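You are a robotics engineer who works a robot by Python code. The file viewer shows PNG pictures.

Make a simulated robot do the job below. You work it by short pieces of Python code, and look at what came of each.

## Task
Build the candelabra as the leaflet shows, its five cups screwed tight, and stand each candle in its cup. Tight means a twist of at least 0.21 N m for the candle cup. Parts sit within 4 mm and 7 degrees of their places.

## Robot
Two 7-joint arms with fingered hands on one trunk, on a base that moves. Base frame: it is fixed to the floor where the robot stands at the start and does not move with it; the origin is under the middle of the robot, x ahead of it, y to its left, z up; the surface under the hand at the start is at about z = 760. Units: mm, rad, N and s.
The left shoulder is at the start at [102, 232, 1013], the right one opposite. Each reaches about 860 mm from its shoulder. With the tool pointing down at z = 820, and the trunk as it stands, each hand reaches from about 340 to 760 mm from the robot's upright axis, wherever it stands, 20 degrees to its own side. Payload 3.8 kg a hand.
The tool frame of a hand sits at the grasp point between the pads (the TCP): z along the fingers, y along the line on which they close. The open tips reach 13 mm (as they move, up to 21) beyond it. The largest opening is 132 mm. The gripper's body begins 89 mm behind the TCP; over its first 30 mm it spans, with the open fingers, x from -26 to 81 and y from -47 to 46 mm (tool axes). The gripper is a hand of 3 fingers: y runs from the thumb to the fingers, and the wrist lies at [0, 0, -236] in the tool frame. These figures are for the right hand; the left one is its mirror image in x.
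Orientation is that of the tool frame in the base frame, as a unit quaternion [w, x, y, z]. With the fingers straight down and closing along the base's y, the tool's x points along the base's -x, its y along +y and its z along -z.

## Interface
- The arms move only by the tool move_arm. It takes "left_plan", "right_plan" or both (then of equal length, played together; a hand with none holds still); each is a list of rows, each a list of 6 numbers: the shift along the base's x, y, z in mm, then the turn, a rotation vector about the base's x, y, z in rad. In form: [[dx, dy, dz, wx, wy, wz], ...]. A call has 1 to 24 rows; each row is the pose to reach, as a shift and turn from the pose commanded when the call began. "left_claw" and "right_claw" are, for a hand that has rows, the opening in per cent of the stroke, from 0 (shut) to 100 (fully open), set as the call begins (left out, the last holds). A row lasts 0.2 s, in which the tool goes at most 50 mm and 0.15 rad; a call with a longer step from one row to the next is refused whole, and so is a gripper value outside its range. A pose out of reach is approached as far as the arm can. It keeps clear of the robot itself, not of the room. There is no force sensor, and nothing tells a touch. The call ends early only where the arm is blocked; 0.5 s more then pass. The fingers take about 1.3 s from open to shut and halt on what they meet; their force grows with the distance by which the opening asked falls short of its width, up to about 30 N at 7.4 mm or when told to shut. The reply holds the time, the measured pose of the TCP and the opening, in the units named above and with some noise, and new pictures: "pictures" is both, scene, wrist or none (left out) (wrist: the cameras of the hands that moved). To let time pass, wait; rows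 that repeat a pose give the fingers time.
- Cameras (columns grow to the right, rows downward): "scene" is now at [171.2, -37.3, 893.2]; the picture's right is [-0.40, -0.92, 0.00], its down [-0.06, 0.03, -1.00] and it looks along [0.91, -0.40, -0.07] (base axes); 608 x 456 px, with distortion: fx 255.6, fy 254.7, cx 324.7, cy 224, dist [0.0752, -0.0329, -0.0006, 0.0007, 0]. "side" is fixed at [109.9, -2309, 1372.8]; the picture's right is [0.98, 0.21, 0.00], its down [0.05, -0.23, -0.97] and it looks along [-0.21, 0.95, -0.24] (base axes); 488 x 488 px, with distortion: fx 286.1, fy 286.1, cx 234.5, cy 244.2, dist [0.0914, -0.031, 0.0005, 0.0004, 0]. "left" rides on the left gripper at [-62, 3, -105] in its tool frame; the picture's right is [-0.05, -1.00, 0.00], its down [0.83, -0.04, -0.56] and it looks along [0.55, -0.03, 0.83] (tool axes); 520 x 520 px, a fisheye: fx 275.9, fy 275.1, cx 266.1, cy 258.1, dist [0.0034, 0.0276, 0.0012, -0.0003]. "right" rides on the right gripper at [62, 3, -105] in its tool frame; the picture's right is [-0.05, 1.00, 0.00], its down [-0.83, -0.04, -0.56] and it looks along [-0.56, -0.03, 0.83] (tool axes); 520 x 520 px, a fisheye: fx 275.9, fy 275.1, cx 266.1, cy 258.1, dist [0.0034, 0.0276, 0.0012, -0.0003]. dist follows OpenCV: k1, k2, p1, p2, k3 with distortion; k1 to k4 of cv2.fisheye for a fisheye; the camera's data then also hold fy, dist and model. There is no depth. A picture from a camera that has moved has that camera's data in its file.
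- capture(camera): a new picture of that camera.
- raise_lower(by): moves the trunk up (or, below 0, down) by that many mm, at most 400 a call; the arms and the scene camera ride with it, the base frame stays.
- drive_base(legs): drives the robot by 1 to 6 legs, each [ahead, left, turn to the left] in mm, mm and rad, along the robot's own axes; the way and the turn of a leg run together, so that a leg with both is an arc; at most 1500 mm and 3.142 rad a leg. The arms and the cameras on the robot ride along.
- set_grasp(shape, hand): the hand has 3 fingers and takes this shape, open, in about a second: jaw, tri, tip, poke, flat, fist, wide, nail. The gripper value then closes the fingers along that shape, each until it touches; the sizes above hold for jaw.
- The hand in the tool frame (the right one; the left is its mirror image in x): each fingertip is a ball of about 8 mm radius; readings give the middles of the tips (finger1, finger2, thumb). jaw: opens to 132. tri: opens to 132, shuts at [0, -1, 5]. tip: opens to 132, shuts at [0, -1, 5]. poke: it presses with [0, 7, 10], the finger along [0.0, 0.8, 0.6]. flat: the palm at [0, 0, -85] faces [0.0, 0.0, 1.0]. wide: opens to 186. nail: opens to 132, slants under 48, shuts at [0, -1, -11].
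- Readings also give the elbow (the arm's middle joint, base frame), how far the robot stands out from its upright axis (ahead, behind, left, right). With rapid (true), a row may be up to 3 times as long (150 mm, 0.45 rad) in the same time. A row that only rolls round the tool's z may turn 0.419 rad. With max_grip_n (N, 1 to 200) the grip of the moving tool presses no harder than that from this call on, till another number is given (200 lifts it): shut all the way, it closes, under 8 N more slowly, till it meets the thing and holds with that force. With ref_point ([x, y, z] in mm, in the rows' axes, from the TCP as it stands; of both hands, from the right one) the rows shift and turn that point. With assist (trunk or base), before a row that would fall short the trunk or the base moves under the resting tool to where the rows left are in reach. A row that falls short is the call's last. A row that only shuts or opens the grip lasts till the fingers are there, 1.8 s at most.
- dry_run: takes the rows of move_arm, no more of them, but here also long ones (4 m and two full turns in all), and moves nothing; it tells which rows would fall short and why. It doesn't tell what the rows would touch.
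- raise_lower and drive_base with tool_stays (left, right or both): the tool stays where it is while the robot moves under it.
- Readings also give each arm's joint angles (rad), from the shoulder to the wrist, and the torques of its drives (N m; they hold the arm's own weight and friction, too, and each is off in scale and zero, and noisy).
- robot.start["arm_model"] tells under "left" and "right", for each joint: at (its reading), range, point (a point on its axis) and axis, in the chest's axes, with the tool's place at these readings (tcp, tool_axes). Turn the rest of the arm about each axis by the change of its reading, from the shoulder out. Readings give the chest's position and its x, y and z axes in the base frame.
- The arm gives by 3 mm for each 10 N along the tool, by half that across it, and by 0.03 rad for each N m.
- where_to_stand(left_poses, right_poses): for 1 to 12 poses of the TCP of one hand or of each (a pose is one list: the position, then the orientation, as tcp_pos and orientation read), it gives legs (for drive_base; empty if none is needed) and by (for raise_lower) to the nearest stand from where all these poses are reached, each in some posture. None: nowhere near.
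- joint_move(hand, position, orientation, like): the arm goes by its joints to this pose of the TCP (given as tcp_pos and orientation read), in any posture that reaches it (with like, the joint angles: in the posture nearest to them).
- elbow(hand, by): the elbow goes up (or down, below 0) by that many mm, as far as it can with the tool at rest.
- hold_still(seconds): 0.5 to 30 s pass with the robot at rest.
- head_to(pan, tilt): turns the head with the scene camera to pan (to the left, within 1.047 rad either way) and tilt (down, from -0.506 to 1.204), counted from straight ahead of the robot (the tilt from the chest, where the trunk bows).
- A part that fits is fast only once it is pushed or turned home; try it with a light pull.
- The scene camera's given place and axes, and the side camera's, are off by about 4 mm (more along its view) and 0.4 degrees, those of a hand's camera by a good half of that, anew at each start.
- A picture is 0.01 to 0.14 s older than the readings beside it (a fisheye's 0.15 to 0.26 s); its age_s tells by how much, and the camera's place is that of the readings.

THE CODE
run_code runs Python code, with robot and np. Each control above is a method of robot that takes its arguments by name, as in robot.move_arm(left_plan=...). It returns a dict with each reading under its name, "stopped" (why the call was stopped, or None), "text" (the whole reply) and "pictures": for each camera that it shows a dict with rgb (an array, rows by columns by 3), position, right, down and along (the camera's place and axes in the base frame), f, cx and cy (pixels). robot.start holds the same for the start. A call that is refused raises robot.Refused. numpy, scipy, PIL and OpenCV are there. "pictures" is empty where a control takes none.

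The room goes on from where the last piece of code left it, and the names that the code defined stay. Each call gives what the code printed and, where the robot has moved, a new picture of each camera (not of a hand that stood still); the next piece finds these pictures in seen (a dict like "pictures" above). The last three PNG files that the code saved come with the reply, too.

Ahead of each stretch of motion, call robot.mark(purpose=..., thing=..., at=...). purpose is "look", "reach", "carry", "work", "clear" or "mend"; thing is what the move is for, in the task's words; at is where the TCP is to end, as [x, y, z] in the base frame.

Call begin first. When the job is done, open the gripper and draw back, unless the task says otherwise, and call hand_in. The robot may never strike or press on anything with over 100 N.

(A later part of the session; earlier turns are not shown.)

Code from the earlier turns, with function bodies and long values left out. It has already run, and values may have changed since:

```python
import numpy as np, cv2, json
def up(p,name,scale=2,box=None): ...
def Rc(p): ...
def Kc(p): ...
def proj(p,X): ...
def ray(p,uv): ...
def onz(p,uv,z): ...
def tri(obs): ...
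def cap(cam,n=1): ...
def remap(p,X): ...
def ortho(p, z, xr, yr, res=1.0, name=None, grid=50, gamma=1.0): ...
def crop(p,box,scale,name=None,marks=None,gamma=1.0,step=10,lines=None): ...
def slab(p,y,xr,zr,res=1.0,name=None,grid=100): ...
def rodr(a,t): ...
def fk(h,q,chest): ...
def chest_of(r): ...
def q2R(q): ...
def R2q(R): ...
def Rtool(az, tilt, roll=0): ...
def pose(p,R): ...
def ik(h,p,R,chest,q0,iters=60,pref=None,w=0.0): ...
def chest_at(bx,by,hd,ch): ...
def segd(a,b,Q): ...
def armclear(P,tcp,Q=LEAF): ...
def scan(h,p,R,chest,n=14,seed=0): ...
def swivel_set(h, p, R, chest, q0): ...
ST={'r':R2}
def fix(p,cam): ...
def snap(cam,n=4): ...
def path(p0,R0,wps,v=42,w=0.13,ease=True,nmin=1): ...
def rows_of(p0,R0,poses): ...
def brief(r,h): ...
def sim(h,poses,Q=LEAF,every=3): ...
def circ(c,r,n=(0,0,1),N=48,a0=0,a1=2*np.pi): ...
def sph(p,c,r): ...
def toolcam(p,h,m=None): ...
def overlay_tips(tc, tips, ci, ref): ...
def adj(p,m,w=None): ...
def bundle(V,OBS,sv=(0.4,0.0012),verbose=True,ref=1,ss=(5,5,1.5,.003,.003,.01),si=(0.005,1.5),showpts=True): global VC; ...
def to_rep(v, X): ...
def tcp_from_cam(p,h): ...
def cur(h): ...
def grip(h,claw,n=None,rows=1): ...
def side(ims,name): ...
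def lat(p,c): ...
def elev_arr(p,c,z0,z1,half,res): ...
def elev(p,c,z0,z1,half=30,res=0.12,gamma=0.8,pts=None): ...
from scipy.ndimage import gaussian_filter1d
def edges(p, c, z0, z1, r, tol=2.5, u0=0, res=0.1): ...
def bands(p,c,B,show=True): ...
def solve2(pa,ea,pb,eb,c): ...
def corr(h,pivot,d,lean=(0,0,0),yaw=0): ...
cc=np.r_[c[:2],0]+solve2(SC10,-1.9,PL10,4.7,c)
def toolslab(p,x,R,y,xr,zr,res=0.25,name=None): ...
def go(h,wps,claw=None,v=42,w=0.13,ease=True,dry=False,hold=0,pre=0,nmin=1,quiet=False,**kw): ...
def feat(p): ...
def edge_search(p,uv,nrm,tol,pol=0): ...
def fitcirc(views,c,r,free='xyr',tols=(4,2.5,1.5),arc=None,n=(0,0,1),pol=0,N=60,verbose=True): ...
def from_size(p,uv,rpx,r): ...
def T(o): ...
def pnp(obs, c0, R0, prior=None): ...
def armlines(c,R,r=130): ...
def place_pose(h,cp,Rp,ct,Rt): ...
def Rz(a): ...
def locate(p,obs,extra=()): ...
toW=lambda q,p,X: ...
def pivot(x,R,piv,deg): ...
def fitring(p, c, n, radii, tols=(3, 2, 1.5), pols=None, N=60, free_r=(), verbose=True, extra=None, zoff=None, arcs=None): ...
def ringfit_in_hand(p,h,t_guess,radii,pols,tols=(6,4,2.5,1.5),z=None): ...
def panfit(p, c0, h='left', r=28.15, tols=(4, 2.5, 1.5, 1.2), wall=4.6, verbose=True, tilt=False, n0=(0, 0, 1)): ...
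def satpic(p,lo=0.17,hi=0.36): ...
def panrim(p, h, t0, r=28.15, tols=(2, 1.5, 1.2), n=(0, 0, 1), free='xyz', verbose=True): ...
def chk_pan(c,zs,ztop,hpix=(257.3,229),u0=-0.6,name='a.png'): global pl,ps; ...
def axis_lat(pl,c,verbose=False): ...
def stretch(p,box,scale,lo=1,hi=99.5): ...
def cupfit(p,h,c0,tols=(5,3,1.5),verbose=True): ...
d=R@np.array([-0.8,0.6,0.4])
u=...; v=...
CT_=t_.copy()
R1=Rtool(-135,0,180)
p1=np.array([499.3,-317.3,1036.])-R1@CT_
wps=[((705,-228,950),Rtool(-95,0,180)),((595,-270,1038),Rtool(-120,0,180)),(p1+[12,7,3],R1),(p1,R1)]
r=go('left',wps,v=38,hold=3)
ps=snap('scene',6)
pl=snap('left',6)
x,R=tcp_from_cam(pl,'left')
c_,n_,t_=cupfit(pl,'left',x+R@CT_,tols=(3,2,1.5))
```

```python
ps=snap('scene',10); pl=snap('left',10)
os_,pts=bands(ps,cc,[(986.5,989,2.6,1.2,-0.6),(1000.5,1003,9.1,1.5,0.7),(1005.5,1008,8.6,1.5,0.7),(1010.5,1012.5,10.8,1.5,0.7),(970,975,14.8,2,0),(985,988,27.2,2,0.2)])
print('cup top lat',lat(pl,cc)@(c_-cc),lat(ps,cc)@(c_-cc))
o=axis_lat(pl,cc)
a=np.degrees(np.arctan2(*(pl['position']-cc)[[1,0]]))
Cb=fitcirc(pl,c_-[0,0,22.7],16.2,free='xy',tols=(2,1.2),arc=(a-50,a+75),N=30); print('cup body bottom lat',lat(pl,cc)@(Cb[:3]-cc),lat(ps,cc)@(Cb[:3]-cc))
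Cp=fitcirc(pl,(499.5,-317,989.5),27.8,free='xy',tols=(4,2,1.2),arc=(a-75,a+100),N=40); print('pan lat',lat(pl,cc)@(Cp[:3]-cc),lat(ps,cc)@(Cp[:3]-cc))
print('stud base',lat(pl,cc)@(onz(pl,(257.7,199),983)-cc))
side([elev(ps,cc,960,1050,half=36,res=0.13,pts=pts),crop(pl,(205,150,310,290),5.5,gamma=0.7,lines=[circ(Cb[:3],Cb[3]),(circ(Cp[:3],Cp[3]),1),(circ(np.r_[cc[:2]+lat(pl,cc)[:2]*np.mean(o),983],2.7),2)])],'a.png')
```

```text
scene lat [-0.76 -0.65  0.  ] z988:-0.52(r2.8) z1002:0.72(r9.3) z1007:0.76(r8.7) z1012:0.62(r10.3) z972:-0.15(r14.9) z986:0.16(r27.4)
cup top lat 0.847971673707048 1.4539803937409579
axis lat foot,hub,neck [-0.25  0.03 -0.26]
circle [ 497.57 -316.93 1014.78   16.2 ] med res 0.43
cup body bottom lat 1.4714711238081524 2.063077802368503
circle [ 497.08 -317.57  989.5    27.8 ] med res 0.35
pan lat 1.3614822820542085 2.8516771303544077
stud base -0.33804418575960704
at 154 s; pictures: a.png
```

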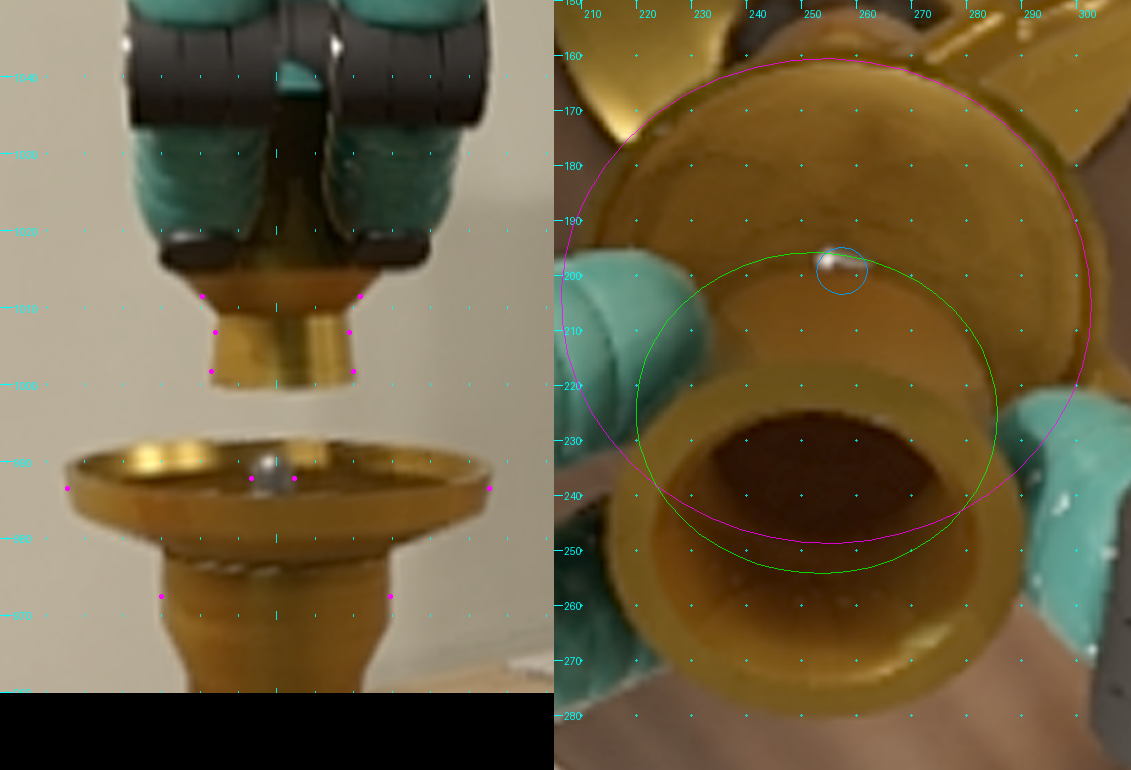

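```python
d=solve2(ps,-1.27,pl,-0.6,cc); x,R=cur('left')
r=go('left',[(x+d+[0,0,-6.8],R)],v=5,hold=1)
def chk_cup(c,zs,u0=-0.6,name='a.png',h='left',ax=True):
    global ps,pl,c_,n_,t_
    ps=snap('scene',8); pl=snap(h,8); x,R=tcp_from_cam(pl,h)
    c_,n_,t_=cupfit(pl,h,x+R@t_,tols=(3,2,1.5)); zb=c_[2]-37.3
    os_,pts=bands(ps,c,[(zs-4.5,zs-2,2.6,1.2,u0),(zb+1,zb+3.5,9.1,2.2,u0),(zb+5.5,zb+8,8.6,2.2,u0),(zs-21,zs-16,14.8,2,u0)])
    print('cup top lat',round(lat(pl,c)@(c_-c),2),'zb',round(zb,1))
    if ax: axis_lat(pl,c)
    side([elev(ps,c,zs-30,zs+55,half=36,res=0.12,pts=pts),crop(pl,(195,150,320,290),5,gamma=0.7)],name)
chk_cup(cc,991)
```

```text
left t 154.9 stop None tcp [ 504.2 -319.4 1024.6] z [-0.    -0.004 -1.   ] y [-0.707  0.707 -0.003] w 20.5 
   q [ 2.36  0.6  -1.54  1.57 -1.1   1.45  1.18] elb [593.7, -32.3, 1281.6] leafclear 121 tau [12.22, 3.77, 3.04, -1.48, -0.24, -0.01, 0.03]
   NOTE ["left joints allow a turn about the tool's z of: [4.189, -2.443]"]
ring [ 499.79 -316.29 1030.26] n [-0.015  0.002  1.   ] r [16.2  12.47] med res 0.22
   cup in tool [ 0.29  3.07 -7.08] n tool [ 0.013  0.008 -1.   ]
scene lat [-0.76 -0.65  0.  ] z988:-0.56(r2.8) z995:-0.67(r9.1) z1000:-0.68(r8.7) z972:-0.19(r14.9)
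cup top lat 0.37 zb 993.0
axis lat foot,hub,neck [0.44 0.85 2.26]
at 155 s; pictures: scene, left, side, a.png
```

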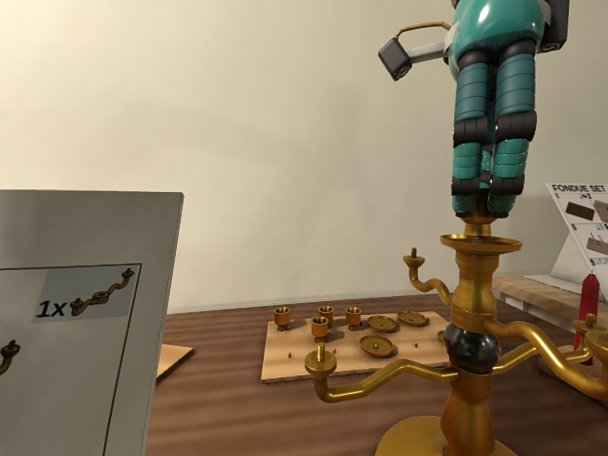

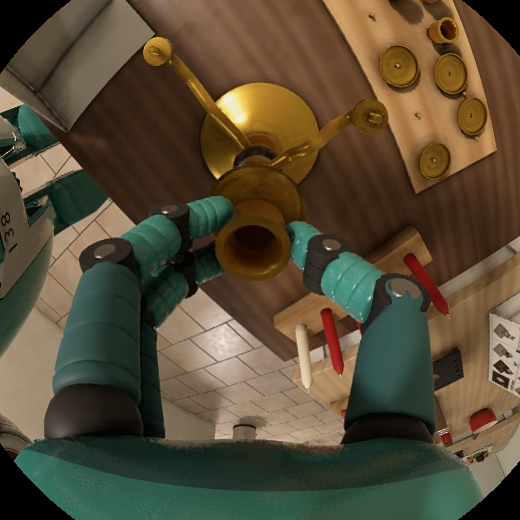

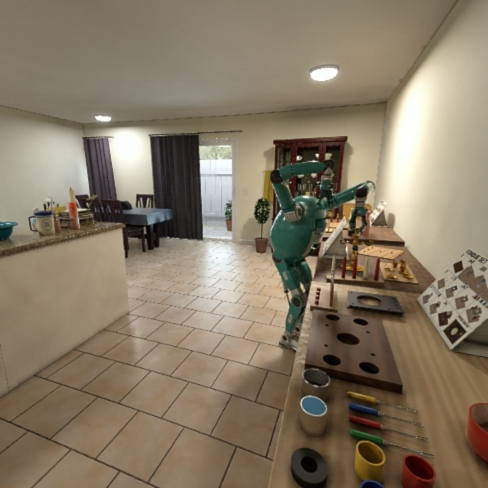

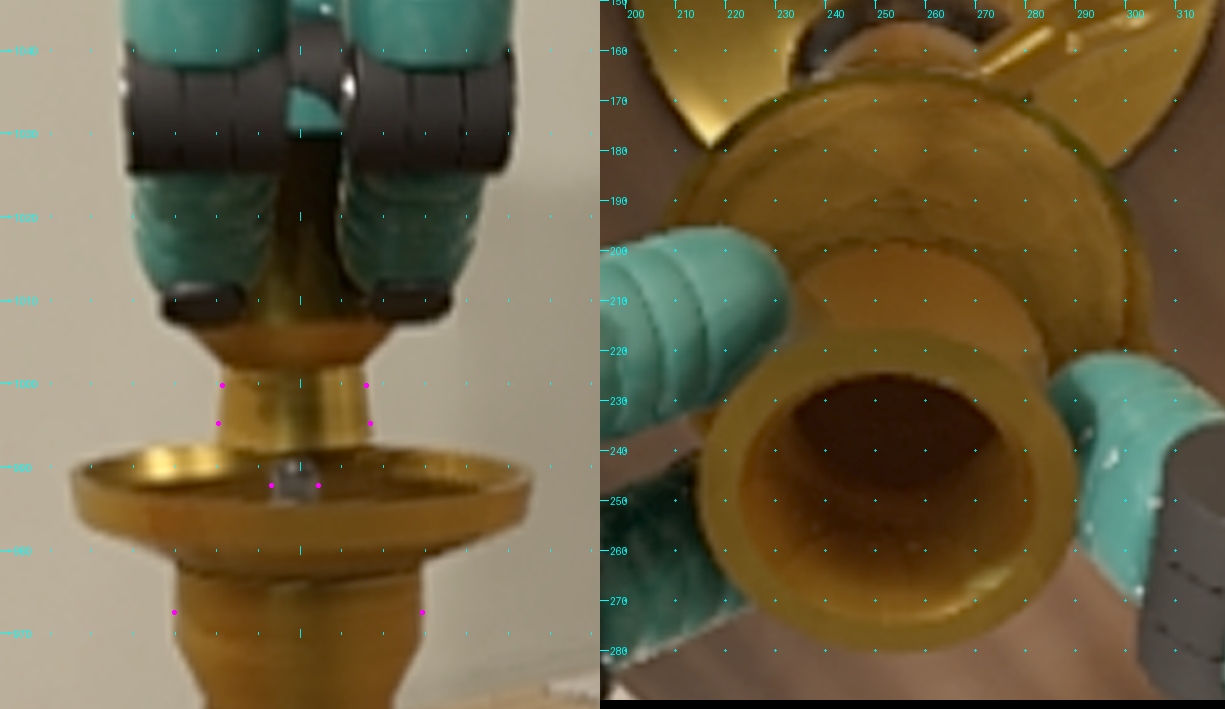

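```python
d=solve2(ps,0.0,pl,0.35,cc); x,R=cur('left'); print(x)
r=go('left',[(x+d+[0,0,-5.5],R)],v=2.5)
chk_cup(cc,991); print(tcp_from_cam(pl,'left')[0])
```

```text
[ 502.163 -318.297 1023.194]
left t 156.0 stop None tcp [ 503.  -317.9 1019.3] z [-0.002 -0.005 -1.   ] y [-0.707  0.707 -0.002] w 20.8 
   q [ 2.36  0.6  -1.54  1.58 -1.11  1.44  1.19] elb [595.9, -32.7, 1283.9] leafclear 120 tau [12.01, 2.87, 2.74, -1.15, -0.1, 0.14, 0.04]
   NOTE ["left joints allow a turn about the tool's z of: [4.189, -2.443]"]
ring [ 499.12 -316.1  1025.17] n [0.004 0.027 1.   ] r [16.2  12.47] med res 0.22
   cup in tool [ 0.22  3.1  -7.01] n tool [-0.018  0.013 -1.   ]
scene lat [-0.76 -0.65  0.  ] z988:-0.11(r2.9) z990:-0.80(r9.5) z995:-1.02(r8.7) z972:-0.18(r14.9)
cup top lat 0.98 zb 987.9
axis lat foot,hub,neck [-0.29 -0.02 -0.18]
[ 501.46  -318.169 1018.171]
at 156 s; pictures: scene, left, side, a.png
```

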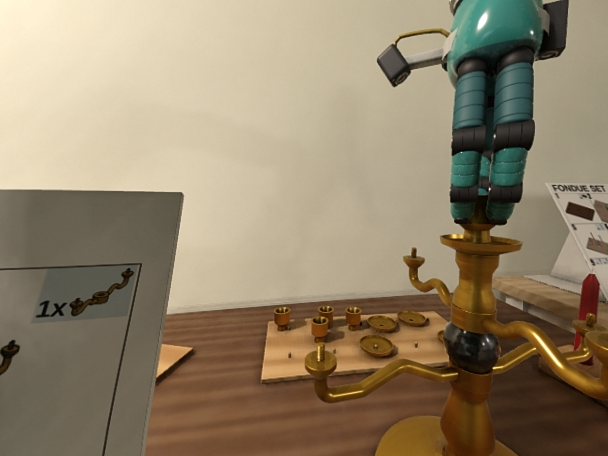

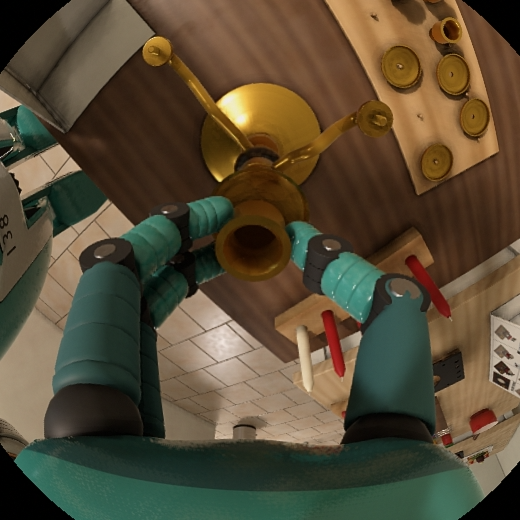

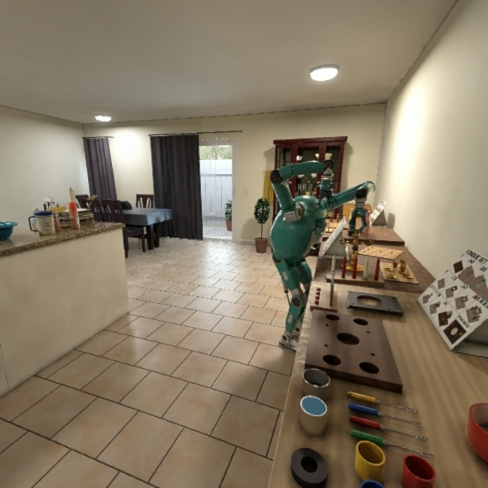

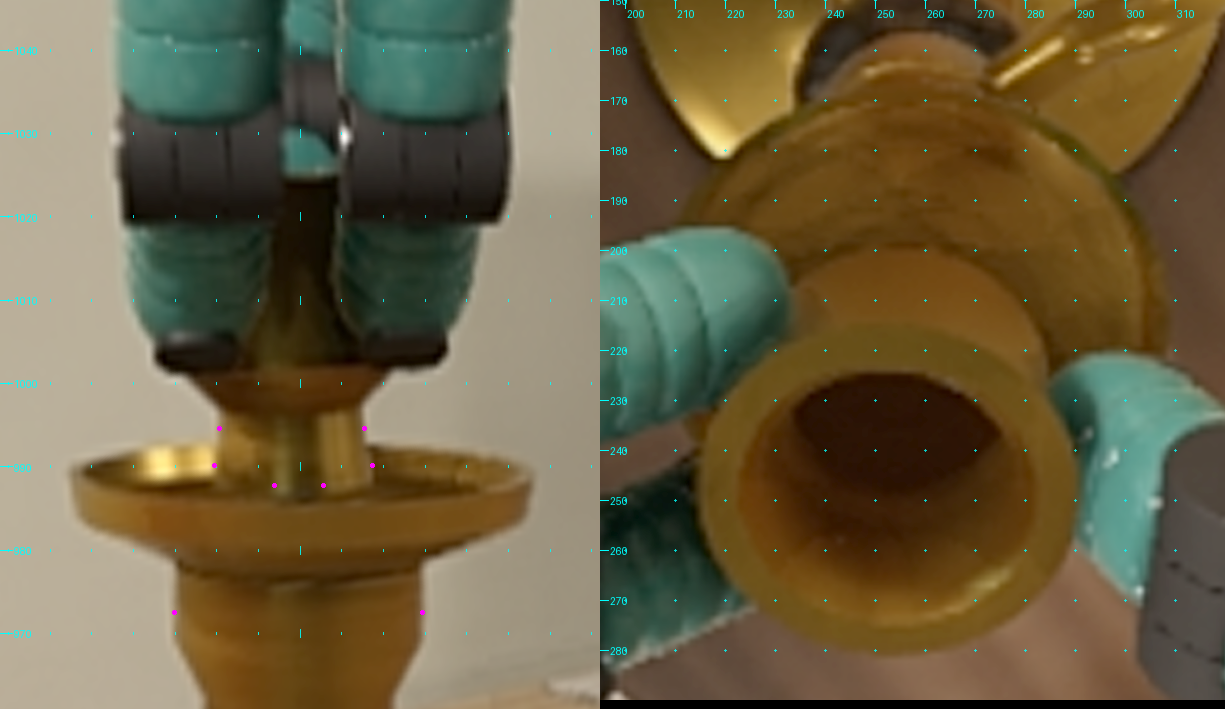

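```python
robot.mark(purpose='work',thing='candle cup',at=[502,-318,1013])
d=solve2(ps,0.3,pl,-0.5,cc); x,R=cur('left'); print(x)
r=go('left',[(x+d+[0,0,-2.5],R)],v=2.5)
chk_cup(cc,991); print(tcp_from_cam(pl,'left')[0])
```

```text
[ 501.46  -318.169 1018.171]
left t 156.5 stop None tcp [ 502.3 -317.4 1016.3] z [-0.002 -0.005 -1.   ] y [-0.707  0.707 -0.002] w 20.8 
   q [ 2.35  0.6  -1.54  1.58 -1.11  1.43  1.19] elb [597.2, -34.4, 1278.0] leafclear 120 tau [12.01, 3.01, 2.84, -1.12, -0.07, 0.23, 0.02]
   NOTE ["left joints allow a turn about the tool's z of: [4.189, -2.443]"]
ring [ 500.59 -315.72 1021.65] n [-0.004  0.018  1.   ] r [16.2  12.47] med res 0.22
   cup in tool [ 0.24  3.01 -6.96] n tool [-0.008  0.012 -1.   ]
scene lat [-0.76 -0.65  0.  ] z988:0.14(r2.9) z987:-0.63(r9.6) z991:-0.67(r9.0) z972:-0.14(r14.9)
cup top lat 0.23 zb 984.3
axis lat foot,hub,neck [-0.93 -0.74 -0.36]
[ 502.898 -317.701 1014.703]
at 157 s; pictures: scene, side, a.png
```

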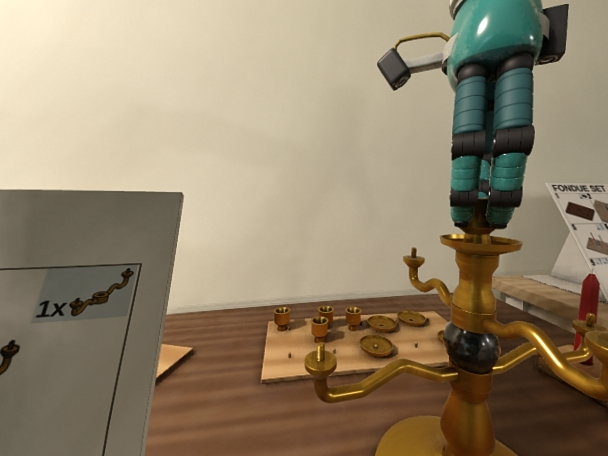

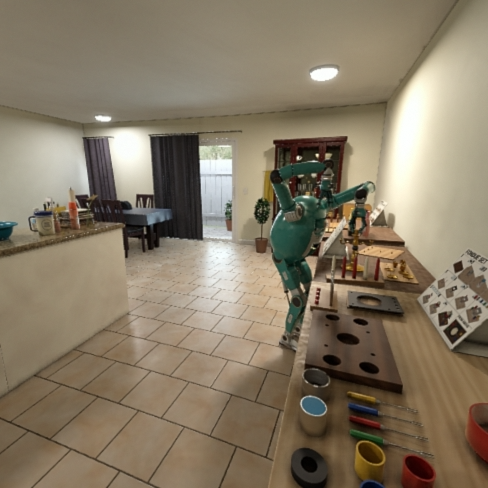

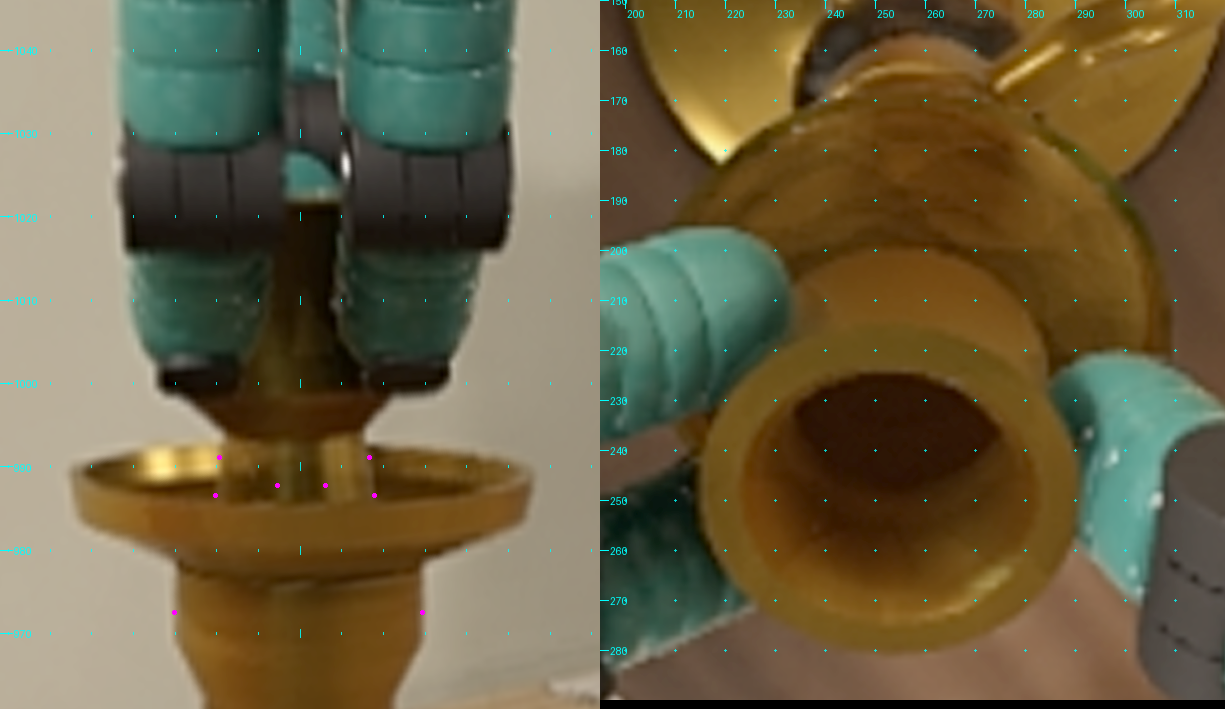

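```python
def zedge(p,c,z0,z1,u0=-2,u1=2,res=0.05):
    im,us,zs=elev_arr(p,c,z0-2,z1+2,max(abs(u0),abs(u1))+1,res); m=(us>=u0)&(us<=u1); f=im[:,m].astype(float).mean(1)
    f=np.concatenate([f,1.5*(f[:,:1]-f[:,1:2])],1); g=np.linalg.norm(gaussian_filter1d(f,5.0,axis=0,order=1),axis=1)
    k=np.where((zs>=z0)&(zs<=z1))[0]; i=k[np.argmax(g[k])]; kk=np.arange(max(i-10,0),min(i+11,len(g))); w=np.maximum(g[kk]-0.7*g[i],0); return (zs[kk]*w).sum()/w.sum()
def zrep(p):
    print('cone/socket edge',round(zedge(p,cc,989,996,-7,-3),2),'top',round(zedge(p,cc,1017,1024,-1,3),2),'pan lower edge',round(zedge(p,cc,974,979,-8,8),2),'cam z',p['position'][2].round(1))
zrep(ps); PSa=ps
x,R=cur('left'); print(x)
r=go('left',[(x+[0,0,-2.2],R)],v=2.5)
chk_cup(cc,991); print(tcp_from_cam(pl,'left')[0]); zrep(ps)
```

```text
cone/socket edge 993.02 top 1021.91 pan lower edge 977.22 cam z 1022.5
[ 502.898 -317.701 1014.703]
left t 156.9 stop None tcp [ 501.7 -318.4 1015.5] z [-0.    -0.004 -1.   ] y [-0.706  0.708 -0.003] w 20.6 
   q [ 2.35  0.6  -1.54  1.58 -1.12  1.43  1.19] elb [594.8, -35.1, 1278.4] leafclear 120 tau [10.77, 2.96, 1.87, -0.86, -0.17, 0.3, 0.06]
   NOTE ["left joints allow a turn about the tool's z of: [4.189, -2.443]"]
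ring [ 501.15 -317.27 1020.35] n [-0.016  0.004  1.   ] r [16.2  12.47] med res 0.28
   cup in tool [ 0.34  2.73 -7.24] n tool [ 0.01   0.009 -1.   ]
scene lat [-0.76 -0.65  0.  ] z988:0.19(r2.7) z985:-1.03(r7.7) z990:-0.49(r8.9) z972:-0.12(r14.9)
cup top lat -1.27 zb 983.0
axis lat foot,hub,neck [-2.33 -1.81 -3.13]
[ 503.343 -318.998 1013.125]
cone/socket edge 992.5 top 1021.19 pan lower edge 977.26 cam z 1022.6
at 157 s; pictures: scene, side, a.png
```

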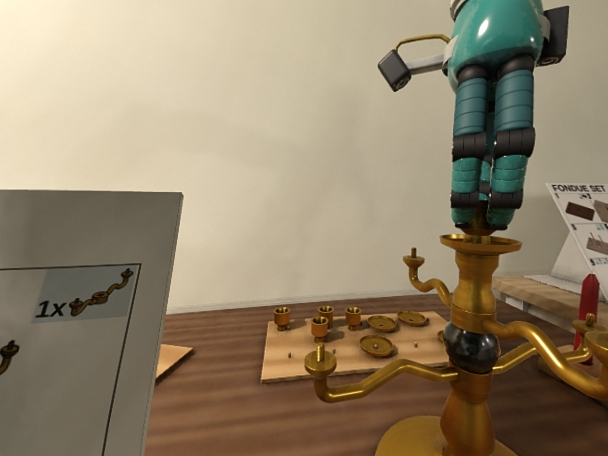

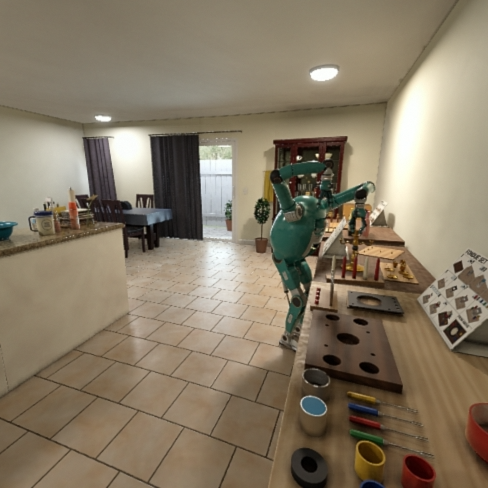

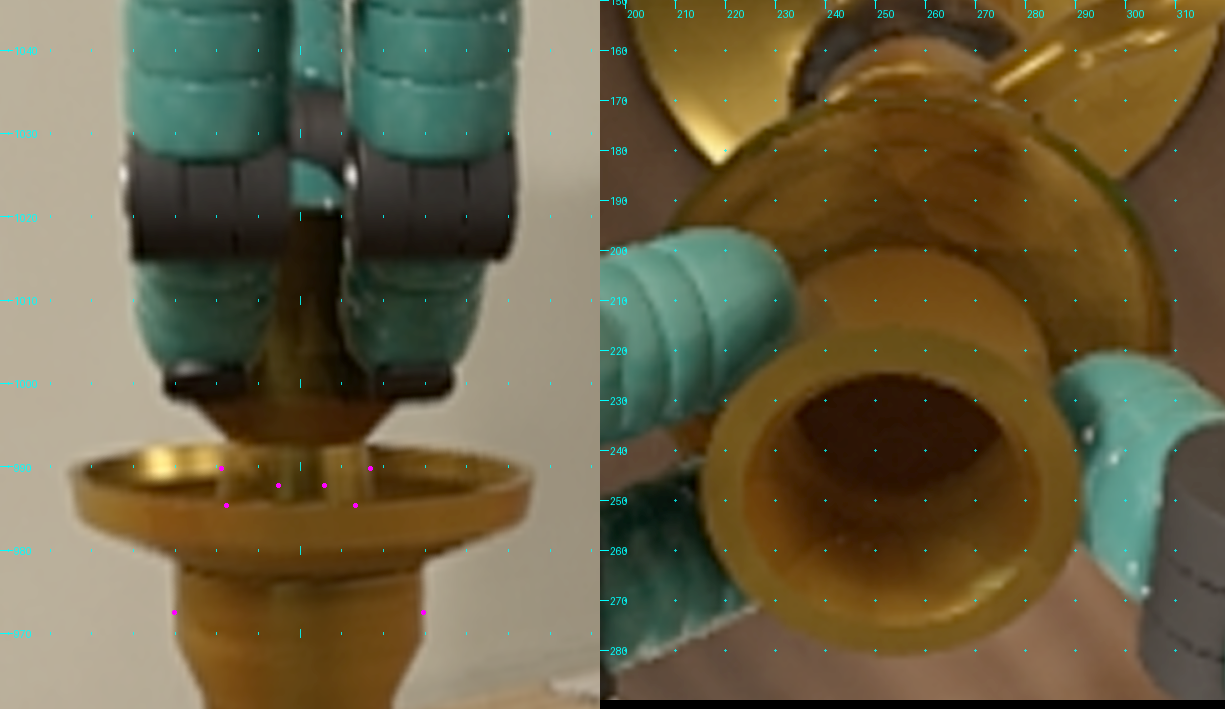

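```python
def twist(h,ang,dz=0.0,step=0.3,off=(-0.2,2.2),claw=None,ease=True,dxy=(0,0),quiet=False,**kw):
    # ang>0: clockwise seen from above, about the cup's axis
    x,R=cur(h); o=np.array([off[0]*(1 if h=='left' else -1),off[1],0.]); rp=R@o
    n=max(int(np.ceil(abs(ang)/step+(0.8 if ease and abs(ang)>1.5*step else 0))),1); st=np.ones(n)
    if ease and n>2: st[0]=0.6; st[-1]=0.6
    u=np.cumsum(st)/st.sum(); rows=[[dxy[0]*a,dxy[1]*a,-dz*a,0,0,-ang*a] for a in u]
    a={h+'_plan':[[float(v) for v in r_] for r_ in rows],'ref_point':[float(v) for v in rp]}
    if claw is not None: a[h+'_claw']=float(claw)
    r=robot.move_arm(**a,**kw); ST['r']=r
    if not quiet or r['stopped']: brief(r,h)
    return r
def stackpos(p):
    # lateral places of the neck and of two arm ends in the scene camera
    o=bands(p,cc,[(970,975,14.8,2.5,0)],show=False)[0][0,1]
    o2=bands(p,(591,-324,0),[(956,961,2.7,3,ST.get('u2',0))],show=False)[0][0,1]
    o3=bands(p,(514.6,-186,0),[(905,910,2.7,3,ST.get('u3',0))],show=False)[0][0,1]
    print('neck %.2f  far short end %.2f  left long end %.2f'%(o,o2,o3))
stackpos(ps)
try:
    r=twist('left',1.6,dz=0.25)
except robot.Refused as e:
    print('refused',e)
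ps=snap('scene',6); stackpos(ps); zrep(ps)
elev(ps,cc,960,1046,half=45,res=0.11).save('a.png')
```

```text
neck -0.12  far short end 2.67  left long end 0.21
left t 158.7 stop None tcp [ 500.  -318.6 1014.5] z [ 0.001 -0.007 -1.   ] y [ 0.729  0.685 -0.004] w 21.0 
   q [ 2.2   0.58 -1.34  1.59 -1.26  1.58 -0.34] elb [612.8, -40.2, 1236.7] leafclear 107 tau [10.79, 2.46, 2.51, 0.55, 0.37, 0.66, -0.02]
   NOTE ["left joints allow a turn about the tool's z of: [2.618, -4.014]"]
neck -0.12  far short end 2.71  left long end 2.31
cone/socket edge 992.25 top 1021.01 pan lower edge 977.16 cam z 1022.5
at 159 s; pictures: scene, left, side, a.png
```

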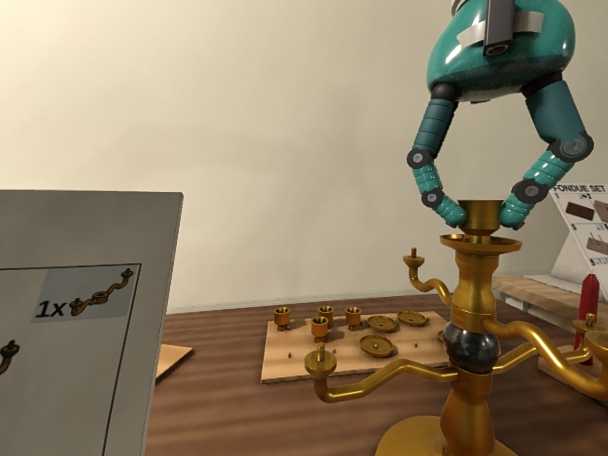

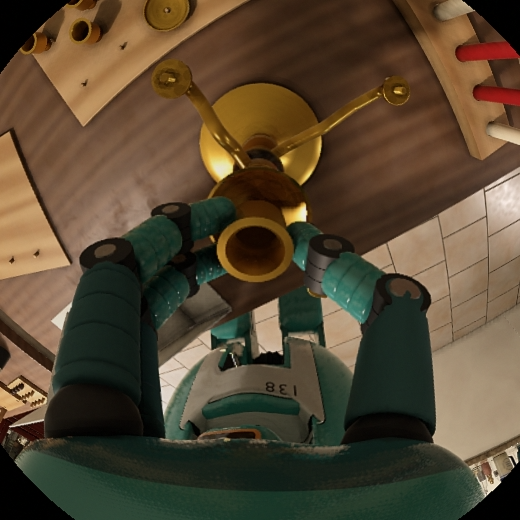

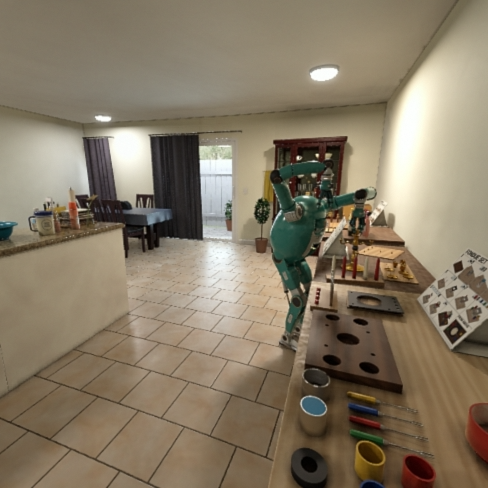

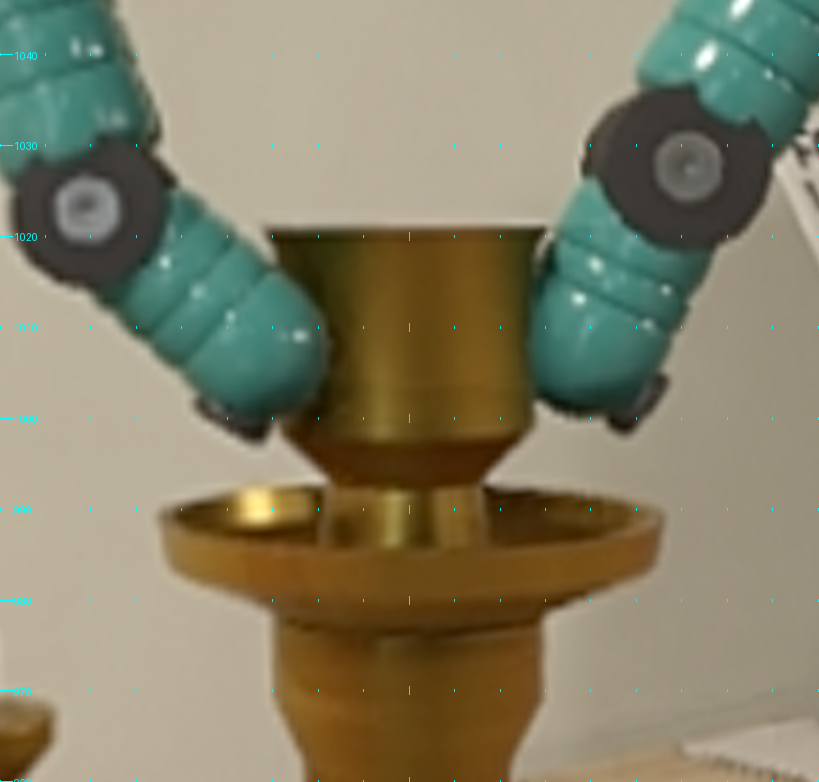

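```python
PSb=ps
r=twist('left',2.4,dz=0.35)
ps=snap('scene',6); stackpos(ps); zrep(ps)
side([elev(ps,cc,960,1046,half=45,res=0.13),crop(PSa,(300,335,345,385),7),crop(ps,(300,335,345,385),7)],'a.png')
```

```text
left t 160.8 stop None tcp [ 502.5 -316.5 1014.3] z [ 0.004 -0.006 -1.   ] y [-0.074 -0.997  0.006] w 21.1 
   q [ 2.08  0.54 -1.16  1.59 -1.38  1.72 -2.71] elb [620.9, -46.1, 1196.4] leafclear 92 tau [10.57, 2.5, 2.15, 0.85, 0.19, 0.44, -0.04]
   NOTE ["left joints allow a turn about the tool's z of: [0.175, -6.283]"]
neck -0.10  far short end 2.79  left long end 2.07
cone/socket edge 992.05 top 1020.64 pan lower edge 977.43 cam z 1020.1
at 161 s; pictures: scene, left, side, a.png
```

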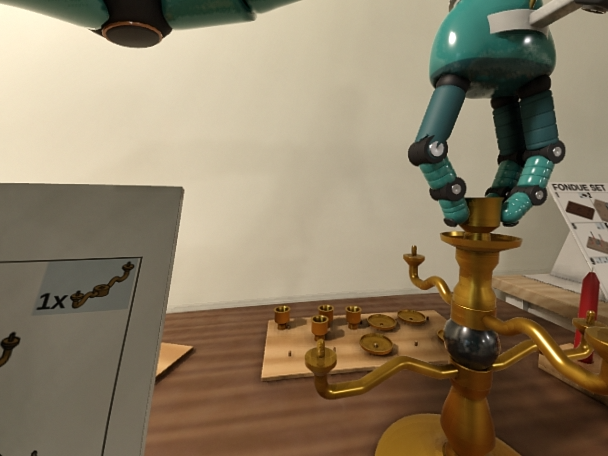

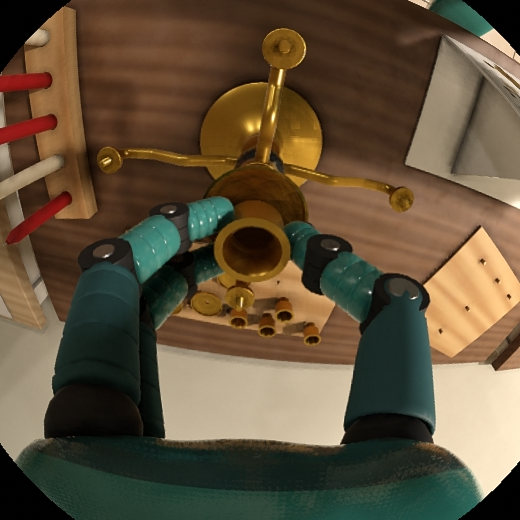

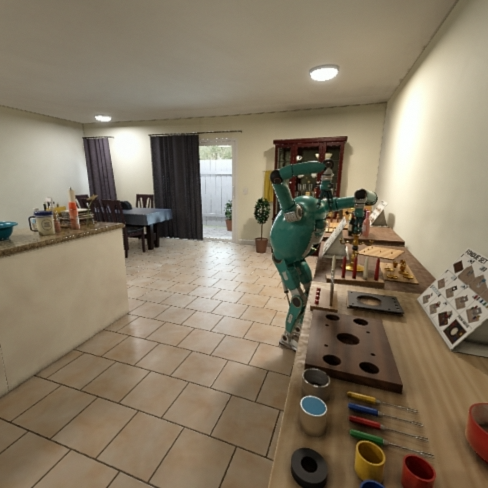

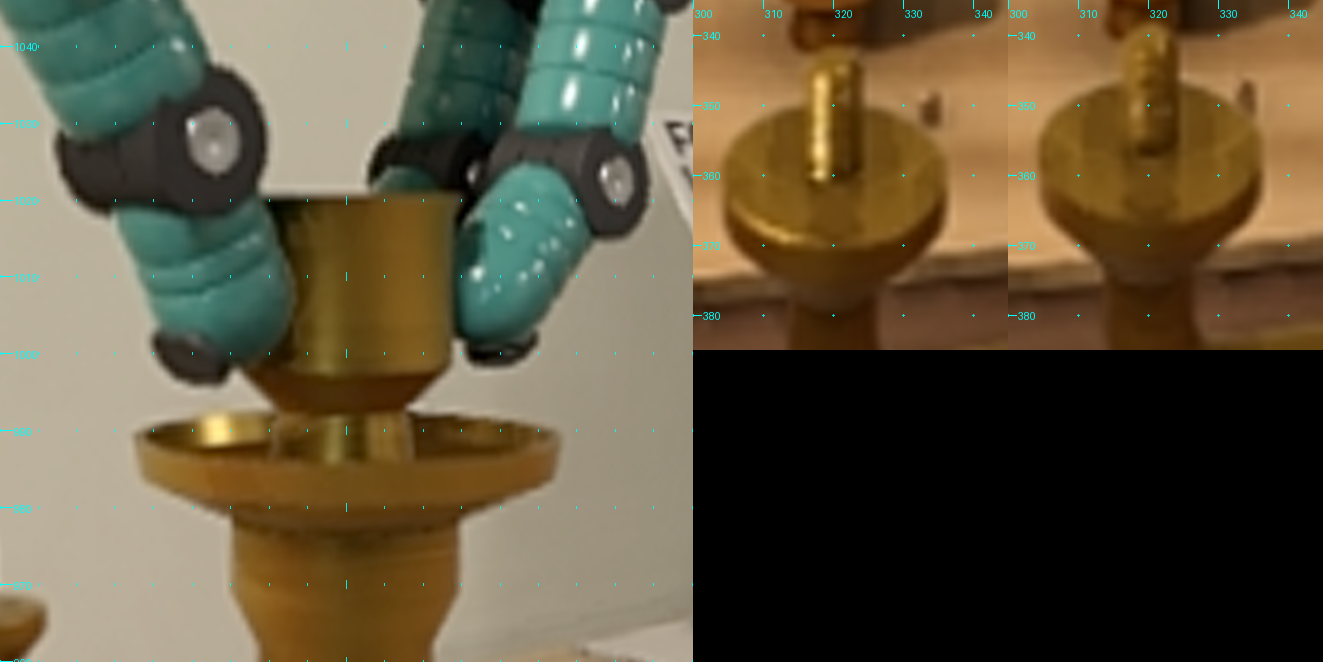

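```python
r=grip('left',30)
r=twist('left',-5.4,step=0.4)
ps=snap('scene',6); pl=snap('left',6); stackpos(ps); zrep(ps)
x,R=tcp_from_cam(pl,'left'); c_,n_,t_=cupfit(pl,'left',x+R@t_,tols=(4,2,1.5))
side([elev(ps,cc,960,1046,half=45,res=0.13),crop(pl,(175,150,340,300),4.4,gamma=0.7)],'a.png')
```

```text
left t 161.9 stop None tcp [ 503.2 -313.8 1012.4] z [ 0.002 -0.004 -1.   ] y [-0.074 -0.997  0.004] w 39.8 
   q [ 2.08  0.54 -1.16  1.6  -1.38  1.73 -2.7 ] elb [621.9, -43.5, 1195.9] leafclear 91 tau [12.91, 3.08, 3.4, -0.38, -0.17, 0.01, -0.01]
   NOTE ["left joints allow a turn about the tool's z of: [0.175, -6.283]"]
   tips [[-12.0, 27.9, 4.8], [11.6, 28.3, 5.1], [0.7, -28.8, 3.6]]
left t 165.3 stop None tcp [ 504.5 -314.  1012.2] z [ 0.006 -0.001 -1.   ] y [-0.815 -0.579 -0.005] w 39.8 
   q [ 2.47  0.59 -1.72  1.6  -0.99  1.31  2.53] elb [577.5, -33.3, 1311.3] leafclear 130 tau [12.14, 3.07, 2.36, -2.38, -0.11, 0.02, 0.0]
   NOTE ["left joints allow a turn about the tool's z of: [5.585, -1.047]"]
neck -0.15  far short end 2.77  left long end 0.28
cone/socket edge 991.72 top 1020.75 pan lower edge 977.14 cam z 1023.3
ring [ 502.44 -319.13 1020.82] n [ 0.018 -0.023  1.   ] r [16.2  12.47] med res 0.16
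   cup in tool [ 3.09  4.12 -8.6 ] n tool [ 0.031 -0.006 -1.   ]
at 165 s; pictures: scene, left, side, a.png
```

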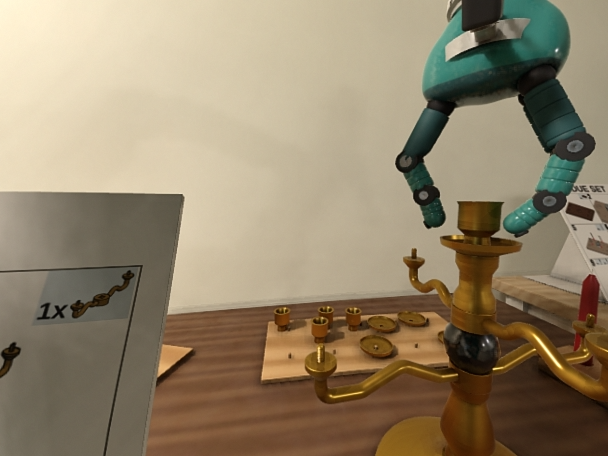

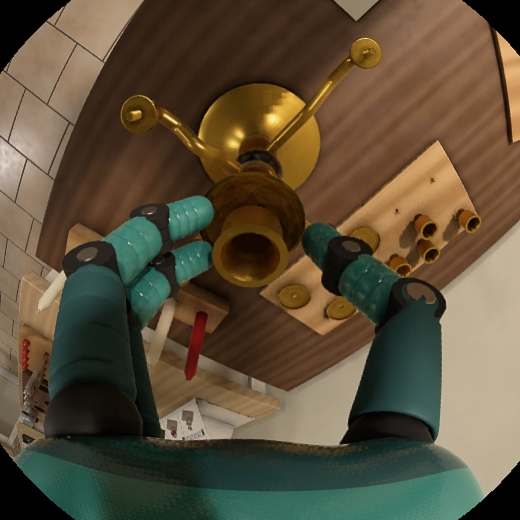

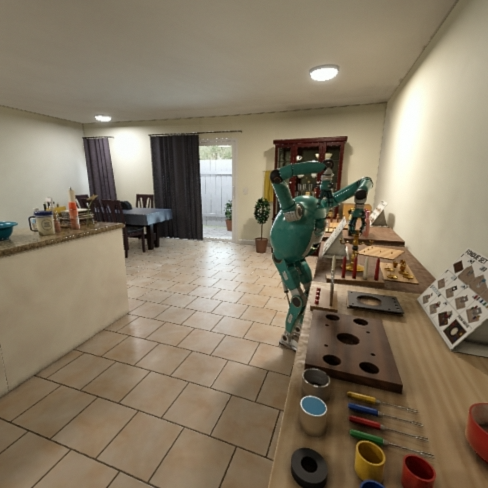

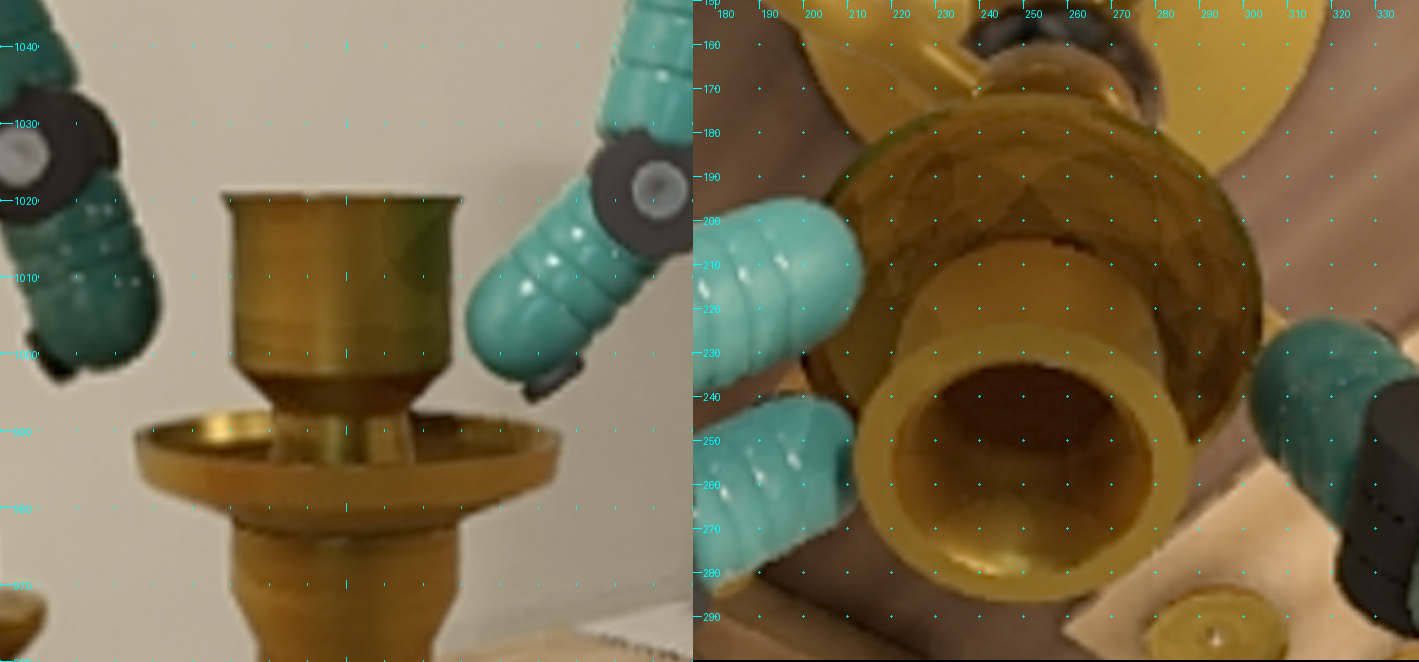

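```python
CUPH=np.array([0.3,3.0,-7.0])
x,R=cur('left'); d=R@(t_-CUPH); print(d)
r=robot.move_arm(left_plan=[list(d)+[0,0,0]]); ST['r']=r
r=grip('left',0,6)
rr=robot.dry_run(left_plan=[[0,0,0,0,0,0]]); print(rr.keys()); print(rr['text'][:300])
r=twist('left',1.8,dz=0.25)
ps=snap('scene',6); stackpos(ps); zrep(ps)
elev(ps,cc,960,1046,half=45,res=0.13).save('a.png')
```

```text
[ 0.695 -2.923  1.602]
left t 167.0 stop None tcp [ 504.4 -318.4 1014.5] z [ 0.006 -0.001 -1.   ] y [-0.818 -0.575 -0.005] w 21.5 
   q [ 2.47  0.59 -1.71  1.58 -0.99  1.32  2.52] elb [573.9, -31.6, 1308.6] leafclear 130 tau [11.6, 3.6, 2.52, -1.94, -0.06, -0.19, -0.03]
   NOTE ["left joints allow a turn about the tool's z of: [5.585, -1.047]"]
   tips [[-11.8, 19.3, 4.4], [12.4, 18.7, 5.7], [0.3, -20.1, 4.0]]
dict_keys(['stopped', 'text', 'every row is in reach', 'left fingertips at the last pose, as now bent (base frame)', 'pictures'])
every row is in reach
left fingertips at the last pose, as now bent (base frame): [[481.0, -320.0, 1009.0], [495.0, -339.0, 1009.0], [520.0, -307.0, 1010.0]]
left t 169.0 stop None tcp [ 503.7 -320.7 1014.3] z [-0.004 -0.003 -1.   ] y [-0.371  0.929 -0.001] w 22.2 
   q [ 2.3   0.58 -1.48  1.56 -1.16  1.48  0.8 ] elb [600.1, -39.9, 1264.0] leafclear 118 tau [13.18, 3.75, 3.14, -2.4, -0.85, 0.17, -0.06]
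   NOTE ["left joints allow a turn about the tool's z of: [3.84, -2.793]"]
neck -0.17  far short end 2.61  left long end 0.24
cone/socket edge 991.48 top 1024.03 pan lower edge 977.05 cam z 1023.4
at 169 s; pictures: scene, left, side, a.png
```

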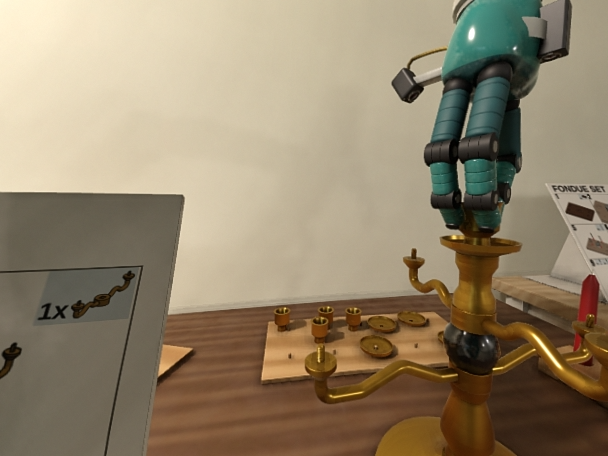

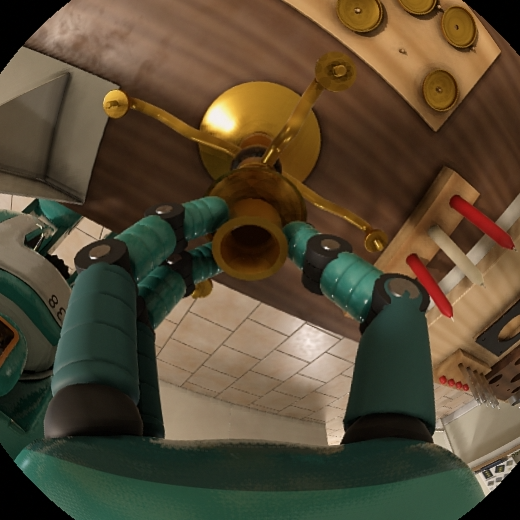

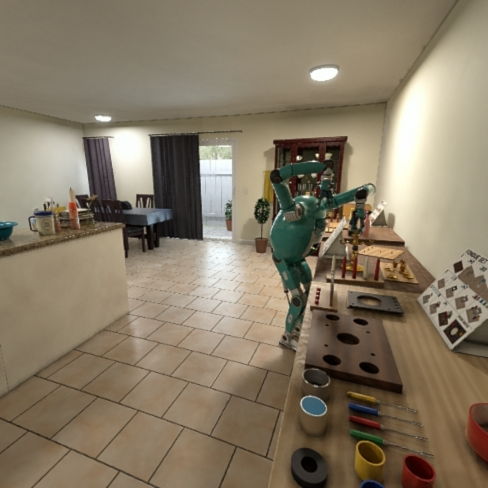

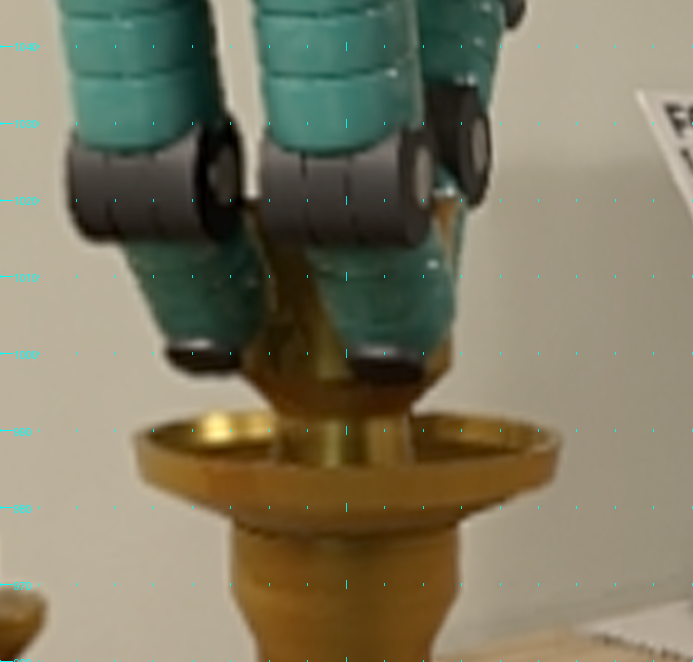

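```python
r=twist('left',1.8,dz=0.25)
ps=snap('scene',6); stackpos(ps); zrep(ps)
if abs(r['left_joint torques'][6])<0.1:
    r=twist('left',1.7,dz=0.25)
    ps=snap('scene',6); stackpos(ps); zrep(ps)
elev(ps,cc,960,1046,half=45,res=0.13).save('a.png')
```

```text
left t 170.8 stop None tcp [ 501.1 -318.1 1014.6] z [-0.006  0.002 -1.   ] y [ 0.988  0.152 -0.005] w 21.9 
   q [ 2.17  0.56 -1.29  1.58 -1.29  1.62 -0.94] elb [613.1, -43.9, 1228.4] leafclear 103 tau [14.15, 3.46, 4.15, -2.12, -1.16, -0.37, -0.05]
   NOTE ["left joints allow a turn about the tool's z of: [2.094, -4.538]"]
neck -0.07  far short end 2.85  left long end 0.39
cone/socket edge 991.3 top 1020.22 pan lower edge 977.32 cam z 1022.3
left t 172.6 stop None tcp [ 503.  -317.3 1013.5] z [-0.     0.004 -1.   ] y [ 0.022 -1.    -0.004] w 21.9 
   q [ 2.08  0.53 -1.17  1.58 -1.38  1.72 -2.62] elb [617.5, -47.9, 1201.3] leafclear 93 tau [12.86, 2.91, 3.9, -0.33, -0.54, -0.61, -0.06]
   NOTE ["left joints allow a turn about the tool's z of: [0.349, -6.283]"]
neck -0.10  far short end 2.92  left long end 0.40
cone/socket edge 989.48 top 1019.78 pan lower edge 977.21 cam z 1022.7
at 173 s; pictures: scene, left, side, a.png
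```

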